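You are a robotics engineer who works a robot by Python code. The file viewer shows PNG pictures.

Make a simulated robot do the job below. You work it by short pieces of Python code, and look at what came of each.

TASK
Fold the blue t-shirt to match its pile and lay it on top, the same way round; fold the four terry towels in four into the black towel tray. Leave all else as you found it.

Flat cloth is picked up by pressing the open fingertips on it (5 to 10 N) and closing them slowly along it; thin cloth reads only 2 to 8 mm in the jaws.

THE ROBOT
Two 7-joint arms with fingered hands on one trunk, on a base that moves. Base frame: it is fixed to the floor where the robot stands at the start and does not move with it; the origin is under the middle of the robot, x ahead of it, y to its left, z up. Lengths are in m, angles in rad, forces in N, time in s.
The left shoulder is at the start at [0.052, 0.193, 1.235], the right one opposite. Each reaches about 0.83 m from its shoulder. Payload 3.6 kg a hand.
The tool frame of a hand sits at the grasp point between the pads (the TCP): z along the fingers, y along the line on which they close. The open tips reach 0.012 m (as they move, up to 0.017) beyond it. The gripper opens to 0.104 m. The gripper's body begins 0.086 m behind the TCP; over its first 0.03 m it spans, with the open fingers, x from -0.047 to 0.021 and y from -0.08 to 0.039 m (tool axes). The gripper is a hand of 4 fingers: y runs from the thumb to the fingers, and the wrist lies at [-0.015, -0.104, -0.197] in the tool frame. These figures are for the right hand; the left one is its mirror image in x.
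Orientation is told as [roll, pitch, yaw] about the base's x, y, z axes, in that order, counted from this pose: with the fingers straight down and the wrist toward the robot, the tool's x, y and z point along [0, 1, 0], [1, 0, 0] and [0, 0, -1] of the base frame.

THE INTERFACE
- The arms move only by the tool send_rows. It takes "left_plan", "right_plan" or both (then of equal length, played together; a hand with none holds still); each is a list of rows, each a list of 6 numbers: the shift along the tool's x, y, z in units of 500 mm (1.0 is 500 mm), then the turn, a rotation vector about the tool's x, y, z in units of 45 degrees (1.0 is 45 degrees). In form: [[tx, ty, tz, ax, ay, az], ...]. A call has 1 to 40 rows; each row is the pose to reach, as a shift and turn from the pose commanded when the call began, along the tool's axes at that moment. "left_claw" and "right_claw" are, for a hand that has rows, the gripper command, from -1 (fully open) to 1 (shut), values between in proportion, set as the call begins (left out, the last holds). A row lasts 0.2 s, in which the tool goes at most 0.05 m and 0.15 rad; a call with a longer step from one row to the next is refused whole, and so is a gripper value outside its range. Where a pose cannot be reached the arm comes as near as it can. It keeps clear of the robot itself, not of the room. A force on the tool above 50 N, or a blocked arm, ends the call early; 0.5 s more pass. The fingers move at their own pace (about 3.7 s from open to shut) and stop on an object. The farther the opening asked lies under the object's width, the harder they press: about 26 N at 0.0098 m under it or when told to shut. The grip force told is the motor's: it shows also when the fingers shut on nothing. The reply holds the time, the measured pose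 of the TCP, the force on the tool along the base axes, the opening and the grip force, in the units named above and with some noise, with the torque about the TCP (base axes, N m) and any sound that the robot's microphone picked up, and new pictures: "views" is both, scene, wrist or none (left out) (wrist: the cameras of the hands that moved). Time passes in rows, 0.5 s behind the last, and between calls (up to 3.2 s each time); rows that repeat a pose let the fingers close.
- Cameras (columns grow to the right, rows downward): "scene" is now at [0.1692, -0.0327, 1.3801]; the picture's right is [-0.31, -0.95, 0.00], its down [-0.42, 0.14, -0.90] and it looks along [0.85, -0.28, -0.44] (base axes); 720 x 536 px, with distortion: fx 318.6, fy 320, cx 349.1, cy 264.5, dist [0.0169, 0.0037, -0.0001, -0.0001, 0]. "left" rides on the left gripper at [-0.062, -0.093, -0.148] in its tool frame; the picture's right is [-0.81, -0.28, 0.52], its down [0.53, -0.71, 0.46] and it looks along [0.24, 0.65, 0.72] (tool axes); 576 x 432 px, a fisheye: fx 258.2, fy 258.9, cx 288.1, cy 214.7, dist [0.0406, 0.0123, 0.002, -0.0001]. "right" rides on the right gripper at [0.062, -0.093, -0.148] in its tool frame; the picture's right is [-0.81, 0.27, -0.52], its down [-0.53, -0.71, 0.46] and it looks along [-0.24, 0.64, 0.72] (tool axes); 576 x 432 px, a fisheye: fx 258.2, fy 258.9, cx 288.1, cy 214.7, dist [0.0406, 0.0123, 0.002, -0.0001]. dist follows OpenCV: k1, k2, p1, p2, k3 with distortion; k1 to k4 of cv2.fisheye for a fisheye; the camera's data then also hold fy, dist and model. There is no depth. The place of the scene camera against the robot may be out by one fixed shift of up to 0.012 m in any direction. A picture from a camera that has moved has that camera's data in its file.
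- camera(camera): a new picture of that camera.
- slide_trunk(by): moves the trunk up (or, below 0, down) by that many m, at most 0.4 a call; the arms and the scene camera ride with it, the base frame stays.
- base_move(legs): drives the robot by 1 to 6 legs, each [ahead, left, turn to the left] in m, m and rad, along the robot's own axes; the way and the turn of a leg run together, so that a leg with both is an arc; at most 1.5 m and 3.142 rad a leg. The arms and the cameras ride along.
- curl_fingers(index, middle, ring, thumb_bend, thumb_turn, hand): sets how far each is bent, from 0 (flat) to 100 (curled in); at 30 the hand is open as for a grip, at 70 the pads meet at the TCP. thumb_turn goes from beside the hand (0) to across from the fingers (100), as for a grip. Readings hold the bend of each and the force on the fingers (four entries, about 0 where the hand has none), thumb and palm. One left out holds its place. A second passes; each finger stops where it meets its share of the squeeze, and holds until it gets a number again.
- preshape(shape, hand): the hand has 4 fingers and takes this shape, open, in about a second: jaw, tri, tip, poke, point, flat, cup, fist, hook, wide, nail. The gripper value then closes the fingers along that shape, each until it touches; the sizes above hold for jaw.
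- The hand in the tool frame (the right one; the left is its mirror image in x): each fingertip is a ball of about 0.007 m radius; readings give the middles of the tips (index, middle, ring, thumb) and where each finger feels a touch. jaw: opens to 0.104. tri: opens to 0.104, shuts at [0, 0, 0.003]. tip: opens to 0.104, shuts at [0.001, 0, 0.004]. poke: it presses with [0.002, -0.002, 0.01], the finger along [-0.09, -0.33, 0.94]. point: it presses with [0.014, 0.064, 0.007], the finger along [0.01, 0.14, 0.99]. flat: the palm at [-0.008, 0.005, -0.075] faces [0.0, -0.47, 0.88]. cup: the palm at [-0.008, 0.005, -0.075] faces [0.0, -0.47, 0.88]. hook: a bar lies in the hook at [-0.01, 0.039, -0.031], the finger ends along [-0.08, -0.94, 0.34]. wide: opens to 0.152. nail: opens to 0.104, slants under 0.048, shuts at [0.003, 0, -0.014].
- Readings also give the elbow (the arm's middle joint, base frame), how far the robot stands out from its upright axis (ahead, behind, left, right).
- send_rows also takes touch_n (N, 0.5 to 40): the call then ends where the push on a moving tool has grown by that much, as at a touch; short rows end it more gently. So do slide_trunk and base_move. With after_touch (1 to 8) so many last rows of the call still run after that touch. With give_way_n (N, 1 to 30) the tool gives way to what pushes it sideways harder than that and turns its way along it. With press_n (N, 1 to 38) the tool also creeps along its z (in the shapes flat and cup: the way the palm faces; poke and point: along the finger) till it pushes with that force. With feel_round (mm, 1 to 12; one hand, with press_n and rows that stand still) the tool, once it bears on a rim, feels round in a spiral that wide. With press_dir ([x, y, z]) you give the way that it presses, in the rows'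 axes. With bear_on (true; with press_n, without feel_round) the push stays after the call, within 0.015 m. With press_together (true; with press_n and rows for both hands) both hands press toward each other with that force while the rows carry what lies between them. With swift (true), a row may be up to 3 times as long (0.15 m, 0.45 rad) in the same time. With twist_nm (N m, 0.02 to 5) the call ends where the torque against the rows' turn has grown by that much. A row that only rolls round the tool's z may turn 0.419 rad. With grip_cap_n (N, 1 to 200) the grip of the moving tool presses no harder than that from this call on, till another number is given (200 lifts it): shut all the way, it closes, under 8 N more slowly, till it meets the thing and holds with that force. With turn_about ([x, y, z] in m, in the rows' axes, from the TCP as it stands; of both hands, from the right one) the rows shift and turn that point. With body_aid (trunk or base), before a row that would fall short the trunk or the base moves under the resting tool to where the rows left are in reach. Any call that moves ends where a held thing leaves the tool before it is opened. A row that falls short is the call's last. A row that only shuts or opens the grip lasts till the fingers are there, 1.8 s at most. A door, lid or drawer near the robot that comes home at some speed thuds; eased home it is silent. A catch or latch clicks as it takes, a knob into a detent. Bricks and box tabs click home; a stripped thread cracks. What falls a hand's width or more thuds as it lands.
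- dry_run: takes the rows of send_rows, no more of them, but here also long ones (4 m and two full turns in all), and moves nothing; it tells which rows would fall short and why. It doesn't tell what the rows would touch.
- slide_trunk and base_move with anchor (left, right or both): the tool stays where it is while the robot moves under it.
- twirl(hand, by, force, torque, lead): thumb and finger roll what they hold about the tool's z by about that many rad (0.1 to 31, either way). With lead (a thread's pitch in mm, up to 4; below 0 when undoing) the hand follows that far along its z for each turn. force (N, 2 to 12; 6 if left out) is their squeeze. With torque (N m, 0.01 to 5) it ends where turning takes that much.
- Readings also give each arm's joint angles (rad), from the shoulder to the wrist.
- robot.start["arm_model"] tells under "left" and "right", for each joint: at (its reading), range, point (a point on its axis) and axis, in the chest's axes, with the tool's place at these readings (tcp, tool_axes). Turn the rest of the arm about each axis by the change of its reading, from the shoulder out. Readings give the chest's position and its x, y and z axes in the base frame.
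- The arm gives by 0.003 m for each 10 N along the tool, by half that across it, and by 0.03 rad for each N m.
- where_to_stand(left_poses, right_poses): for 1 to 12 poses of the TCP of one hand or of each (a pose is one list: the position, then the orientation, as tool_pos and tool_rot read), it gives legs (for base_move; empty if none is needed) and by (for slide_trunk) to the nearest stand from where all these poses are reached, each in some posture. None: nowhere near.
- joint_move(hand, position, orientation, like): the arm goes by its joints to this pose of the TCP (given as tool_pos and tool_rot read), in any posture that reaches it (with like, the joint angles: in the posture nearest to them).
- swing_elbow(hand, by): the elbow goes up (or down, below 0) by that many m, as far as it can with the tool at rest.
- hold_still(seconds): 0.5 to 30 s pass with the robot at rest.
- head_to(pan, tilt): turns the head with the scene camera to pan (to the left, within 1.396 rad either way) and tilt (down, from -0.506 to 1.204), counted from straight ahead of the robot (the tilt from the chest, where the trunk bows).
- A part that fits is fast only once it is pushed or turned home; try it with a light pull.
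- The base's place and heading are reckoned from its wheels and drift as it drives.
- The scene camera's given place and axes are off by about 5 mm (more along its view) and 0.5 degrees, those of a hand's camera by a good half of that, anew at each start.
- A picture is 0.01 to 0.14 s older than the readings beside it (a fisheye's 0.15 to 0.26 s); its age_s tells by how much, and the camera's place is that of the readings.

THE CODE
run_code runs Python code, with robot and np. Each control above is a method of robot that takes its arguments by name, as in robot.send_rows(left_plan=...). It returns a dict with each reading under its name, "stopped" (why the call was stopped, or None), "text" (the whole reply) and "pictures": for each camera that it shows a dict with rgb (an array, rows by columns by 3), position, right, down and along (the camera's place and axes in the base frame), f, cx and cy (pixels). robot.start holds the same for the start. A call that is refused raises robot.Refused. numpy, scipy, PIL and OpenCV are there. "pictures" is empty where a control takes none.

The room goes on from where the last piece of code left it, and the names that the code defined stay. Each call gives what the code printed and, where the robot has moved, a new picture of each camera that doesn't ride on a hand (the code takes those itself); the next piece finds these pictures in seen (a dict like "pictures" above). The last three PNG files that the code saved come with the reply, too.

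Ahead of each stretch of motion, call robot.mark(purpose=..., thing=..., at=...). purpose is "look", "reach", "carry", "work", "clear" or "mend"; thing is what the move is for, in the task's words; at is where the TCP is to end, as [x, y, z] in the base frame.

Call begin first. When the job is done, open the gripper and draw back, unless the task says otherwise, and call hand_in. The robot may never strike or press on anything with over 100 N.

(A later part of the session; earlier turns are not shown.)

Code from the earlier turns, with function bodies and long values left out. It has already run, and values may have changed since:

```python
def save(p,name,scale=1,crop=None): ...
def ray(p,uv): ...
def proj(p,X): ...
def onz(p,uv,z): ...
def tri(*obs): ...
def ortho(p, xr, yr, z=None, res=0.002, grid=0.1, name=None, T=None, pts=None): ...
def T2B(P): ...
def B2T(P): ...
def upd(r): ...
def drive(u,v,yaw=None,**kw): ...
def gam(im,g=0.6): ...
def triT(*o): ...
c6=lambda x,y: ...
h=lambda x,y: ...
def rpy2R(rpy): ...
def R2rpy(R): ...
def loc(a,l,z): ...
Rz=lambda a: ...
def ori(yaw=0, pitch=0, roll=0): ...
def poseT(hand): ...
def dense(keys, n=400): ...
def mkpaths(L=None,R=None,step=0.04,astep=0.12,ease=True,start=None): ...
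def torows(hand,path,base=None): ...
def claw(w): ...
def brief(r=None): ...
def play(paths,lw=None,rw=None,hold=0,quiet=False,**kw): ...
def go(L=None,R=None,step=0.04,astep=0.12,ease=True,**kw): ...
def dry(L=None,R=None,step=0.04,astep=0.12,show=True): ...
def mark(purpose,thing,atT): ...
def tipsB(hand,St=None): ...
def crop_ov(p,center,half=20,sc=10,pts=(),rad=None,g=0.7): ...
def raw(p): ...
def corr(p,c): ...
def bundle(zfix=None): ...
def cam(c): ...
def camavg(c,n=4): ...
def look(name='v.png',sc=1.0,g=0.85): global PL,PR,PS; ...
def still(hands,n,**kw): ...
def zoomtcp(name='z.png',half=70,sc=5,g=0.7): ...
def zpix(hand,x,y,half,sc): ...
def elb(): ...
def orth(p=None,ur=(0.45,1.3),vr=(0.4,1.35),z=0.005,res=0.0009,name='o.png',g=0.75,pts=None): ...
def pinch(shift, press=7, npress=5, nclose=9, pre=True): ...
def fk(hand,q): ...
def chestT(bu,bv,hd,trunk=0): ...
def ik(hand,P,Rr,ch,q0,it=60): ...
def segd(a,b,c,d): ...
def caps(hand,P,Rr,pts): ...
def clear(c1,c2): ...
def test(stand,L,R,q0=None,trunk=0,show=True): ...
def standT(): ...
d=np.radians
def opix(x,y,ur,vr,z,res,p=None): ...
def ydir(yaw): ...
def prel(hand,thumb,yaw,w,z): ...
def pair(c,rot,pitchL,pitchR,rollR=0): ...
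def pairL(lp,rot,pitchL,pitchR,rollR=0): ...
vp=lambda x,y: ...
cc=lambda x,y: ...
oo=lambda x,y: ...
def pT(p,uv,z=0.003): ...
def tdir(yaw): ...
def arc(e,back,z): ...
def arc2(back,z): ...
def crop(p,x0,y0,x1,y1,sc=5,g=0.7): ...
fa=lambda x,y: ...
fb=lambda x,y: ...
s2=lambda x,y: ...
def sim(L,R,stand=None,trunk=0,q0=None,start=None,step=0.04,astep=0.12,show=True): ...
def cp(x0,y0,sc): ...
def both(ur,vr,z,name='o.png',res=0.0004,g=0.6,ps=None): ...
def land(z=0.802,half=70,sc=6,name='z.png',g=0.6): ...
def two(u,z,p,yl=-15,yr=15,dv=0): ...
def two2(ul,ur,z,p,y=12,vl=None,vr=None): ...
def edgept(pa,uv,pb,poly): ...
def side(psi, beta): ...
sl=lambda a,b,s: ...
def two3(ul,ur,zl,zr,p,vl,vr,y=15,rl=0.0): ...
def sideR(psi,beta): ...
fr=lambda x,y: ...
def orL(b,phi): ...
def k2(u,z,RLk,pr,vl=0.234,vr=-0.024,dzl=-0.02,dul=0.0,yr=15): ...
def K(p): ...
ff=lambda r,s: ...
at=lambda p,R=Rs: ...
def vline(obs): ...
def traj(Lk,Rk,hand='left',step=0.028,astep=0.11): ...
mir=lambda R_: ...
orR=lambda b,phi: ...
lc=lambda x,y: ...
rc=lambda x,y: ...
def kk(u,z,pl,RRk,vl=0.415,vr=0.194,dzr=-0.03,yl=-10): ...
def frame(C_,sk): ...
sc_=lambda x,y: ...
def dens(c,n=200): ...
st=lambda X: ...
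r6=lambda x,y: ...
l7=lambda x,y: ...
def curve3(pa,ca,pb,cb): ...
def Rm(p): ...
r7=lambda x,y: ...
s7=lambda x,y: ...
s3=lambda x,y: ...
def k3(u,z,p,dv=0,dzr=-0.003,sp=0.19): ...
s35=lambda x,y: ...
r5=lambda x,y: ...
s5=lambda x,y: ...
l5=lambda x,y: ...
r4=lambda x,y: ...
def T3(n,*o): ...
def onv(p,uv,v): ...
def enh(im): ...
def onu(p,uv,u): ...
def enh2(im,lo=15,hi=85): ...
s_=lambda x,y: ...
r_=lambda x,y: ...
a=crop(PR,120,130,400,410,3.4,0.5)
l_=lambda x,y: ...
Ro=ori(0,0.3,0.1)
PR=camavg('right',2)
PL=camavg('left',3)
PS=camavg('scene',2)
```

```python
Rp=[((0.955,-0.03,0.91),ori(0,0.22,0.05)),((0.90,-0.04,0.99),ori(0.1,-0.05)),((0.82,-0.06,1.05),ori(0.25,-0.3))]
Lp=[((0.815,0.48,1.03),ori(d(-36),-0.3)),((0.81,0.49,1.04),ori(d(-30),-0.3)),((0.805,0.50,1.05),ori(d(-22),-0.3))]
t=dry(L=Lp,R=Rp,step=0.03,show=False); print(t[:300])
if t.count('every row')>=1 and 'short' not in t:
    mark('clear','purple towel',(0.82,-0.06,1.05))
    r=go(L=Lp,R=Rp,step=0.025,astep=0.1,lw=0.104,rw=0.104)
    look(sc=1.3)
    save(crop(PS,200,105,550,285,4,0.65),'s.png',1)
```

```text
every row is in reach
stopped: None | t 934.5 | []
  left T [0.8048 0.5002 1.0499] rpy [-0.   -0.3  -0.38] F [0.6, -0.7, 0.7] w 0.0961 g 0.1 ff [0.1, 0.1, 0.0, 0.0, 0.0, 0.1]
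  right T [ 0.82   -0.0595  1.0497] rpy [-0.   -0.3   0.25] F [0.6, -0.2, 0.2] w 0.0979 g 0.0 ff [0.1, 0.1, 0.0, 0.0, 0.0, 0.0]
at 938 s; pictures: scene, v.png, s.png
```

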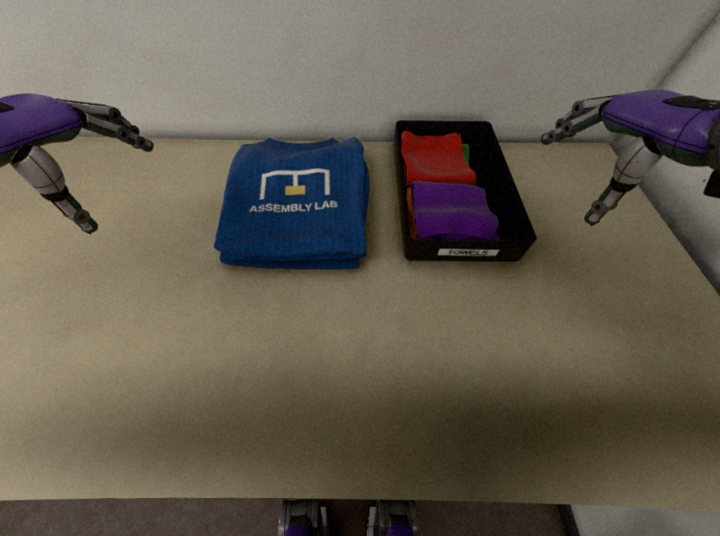

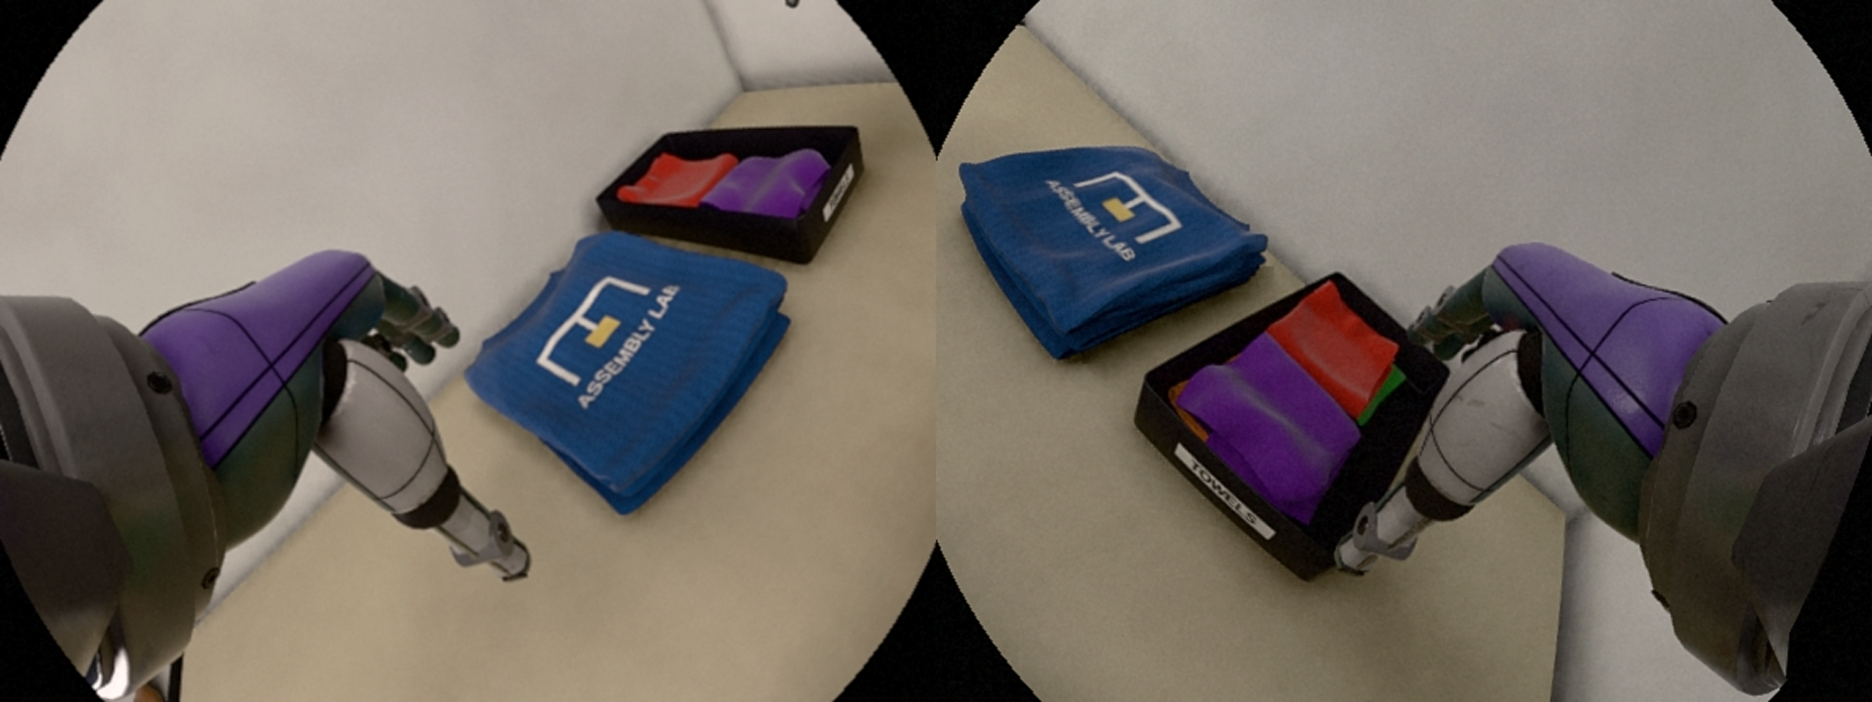

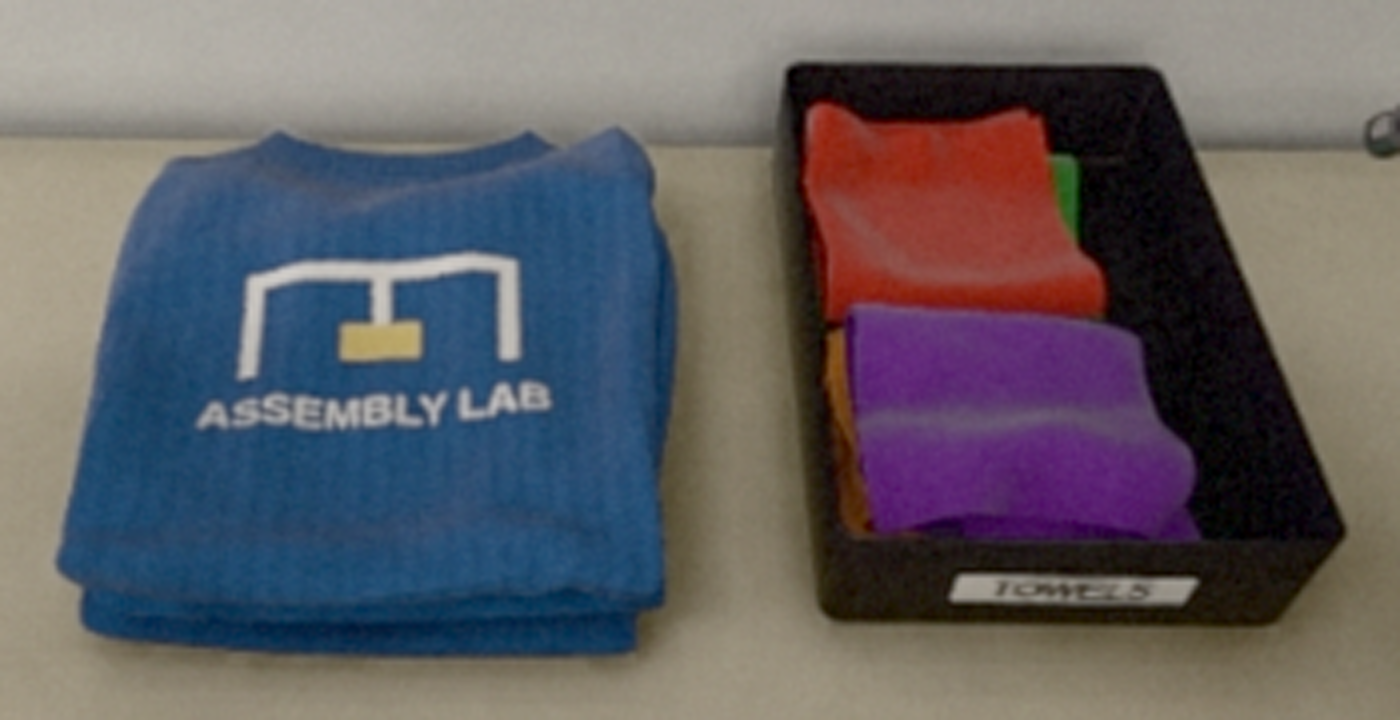

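```python
PR=camavg('right',6); PL=camavg('left',6); PS=camavg('scene',4)
save(crop(PR,115,160,325,365,5,0.55),'r.png',1)
save(crop(PL,360,70,540,170,7,0.55),'l.png',1)
q_=lambda x,y:(200+(x+.5)/4-.5,105+(y+.5)/4-.5)
for n,p,z in [('purple far-left',(848,306),0.058),('purple far-right',(1138,330),0.045),('purple near-left',(878,530),0.04),('purple near-right',(1165,535),0.043),
              ('red far-left',(812,105),0.06),('red far-right',(1042,115),0.06),('red near-left',(828,315),0.042),('red near-right',(1105,305),0.048),
              ('tray far-left',(788,66),0.068),('tray near-right',(1345,533),0.068)]:
    print(n,np.round(pT(PS,q_(*p),z),3))
```

```text
purple far-left [1.026 0.085 0.857]
purple far-right [ 1.022 -0.071  0.844]
purple near-left [0.89  0.083 0.839]
purple near-right [ 0.884 -0.052  0.842]
red far-left [1.2   0.088 0.859]
red far-right [ 1.189 -0.049  0.859]
red near-left [1.037 0.092 0.841]
red near-right [ 1.038 -0.056  0.847]
tray far-left [1.228 0.101 0.867]
tray near-right [ 0.865 -0.119  0.867]
at 945 s; pictures: r.png, l.png
```

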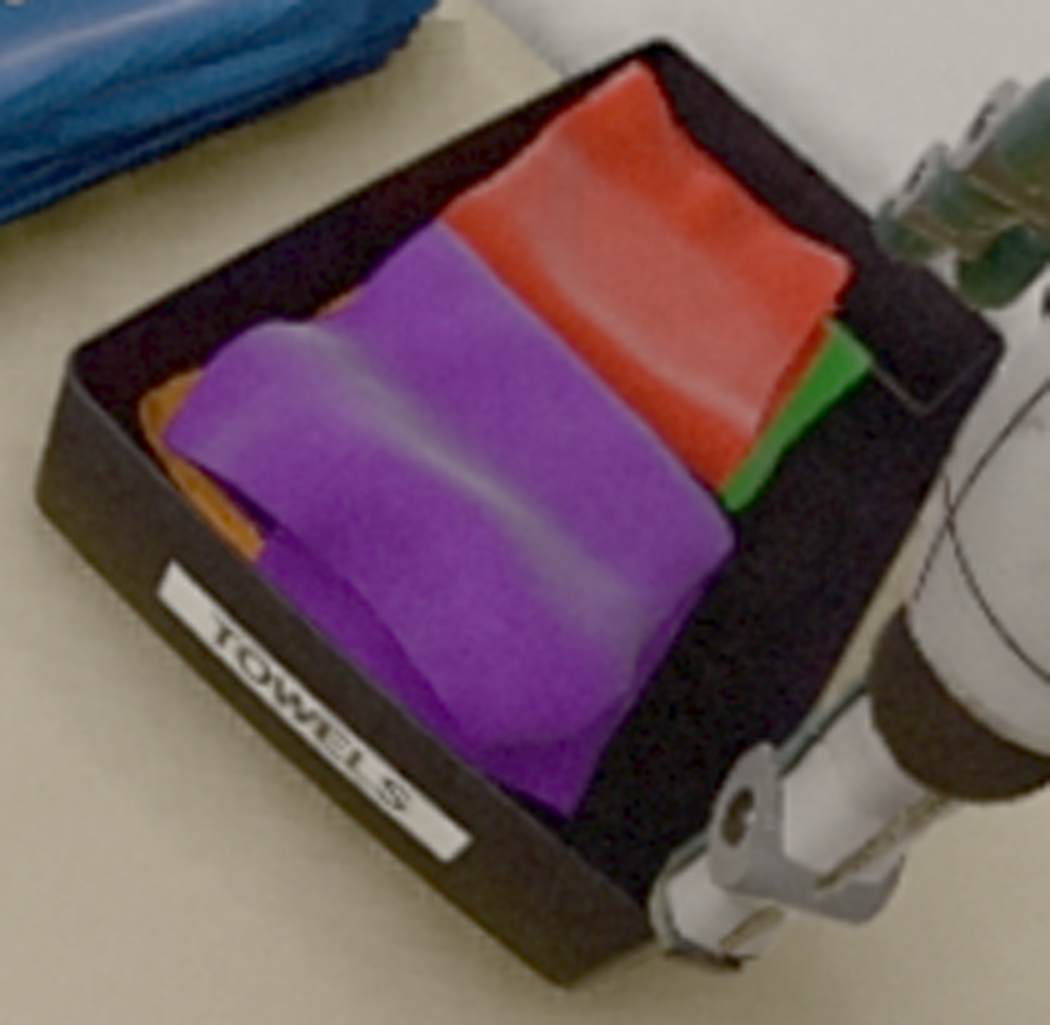

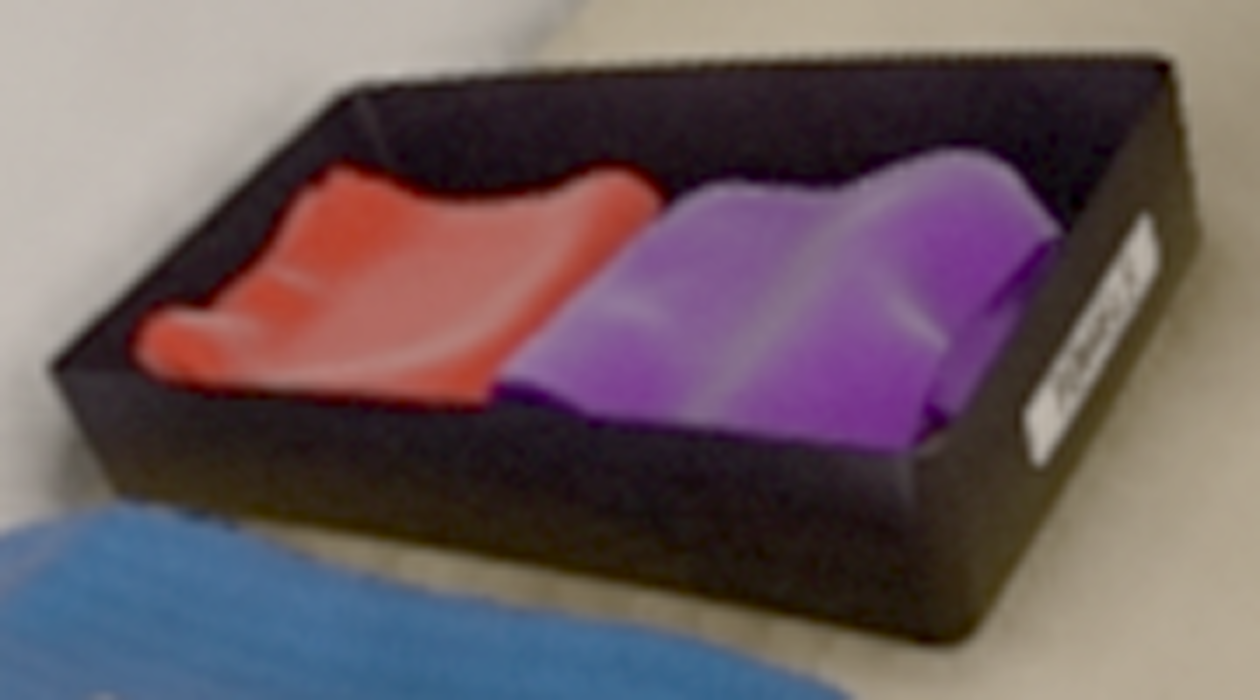

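Request:
hand_in()

```text
Handed in.
```

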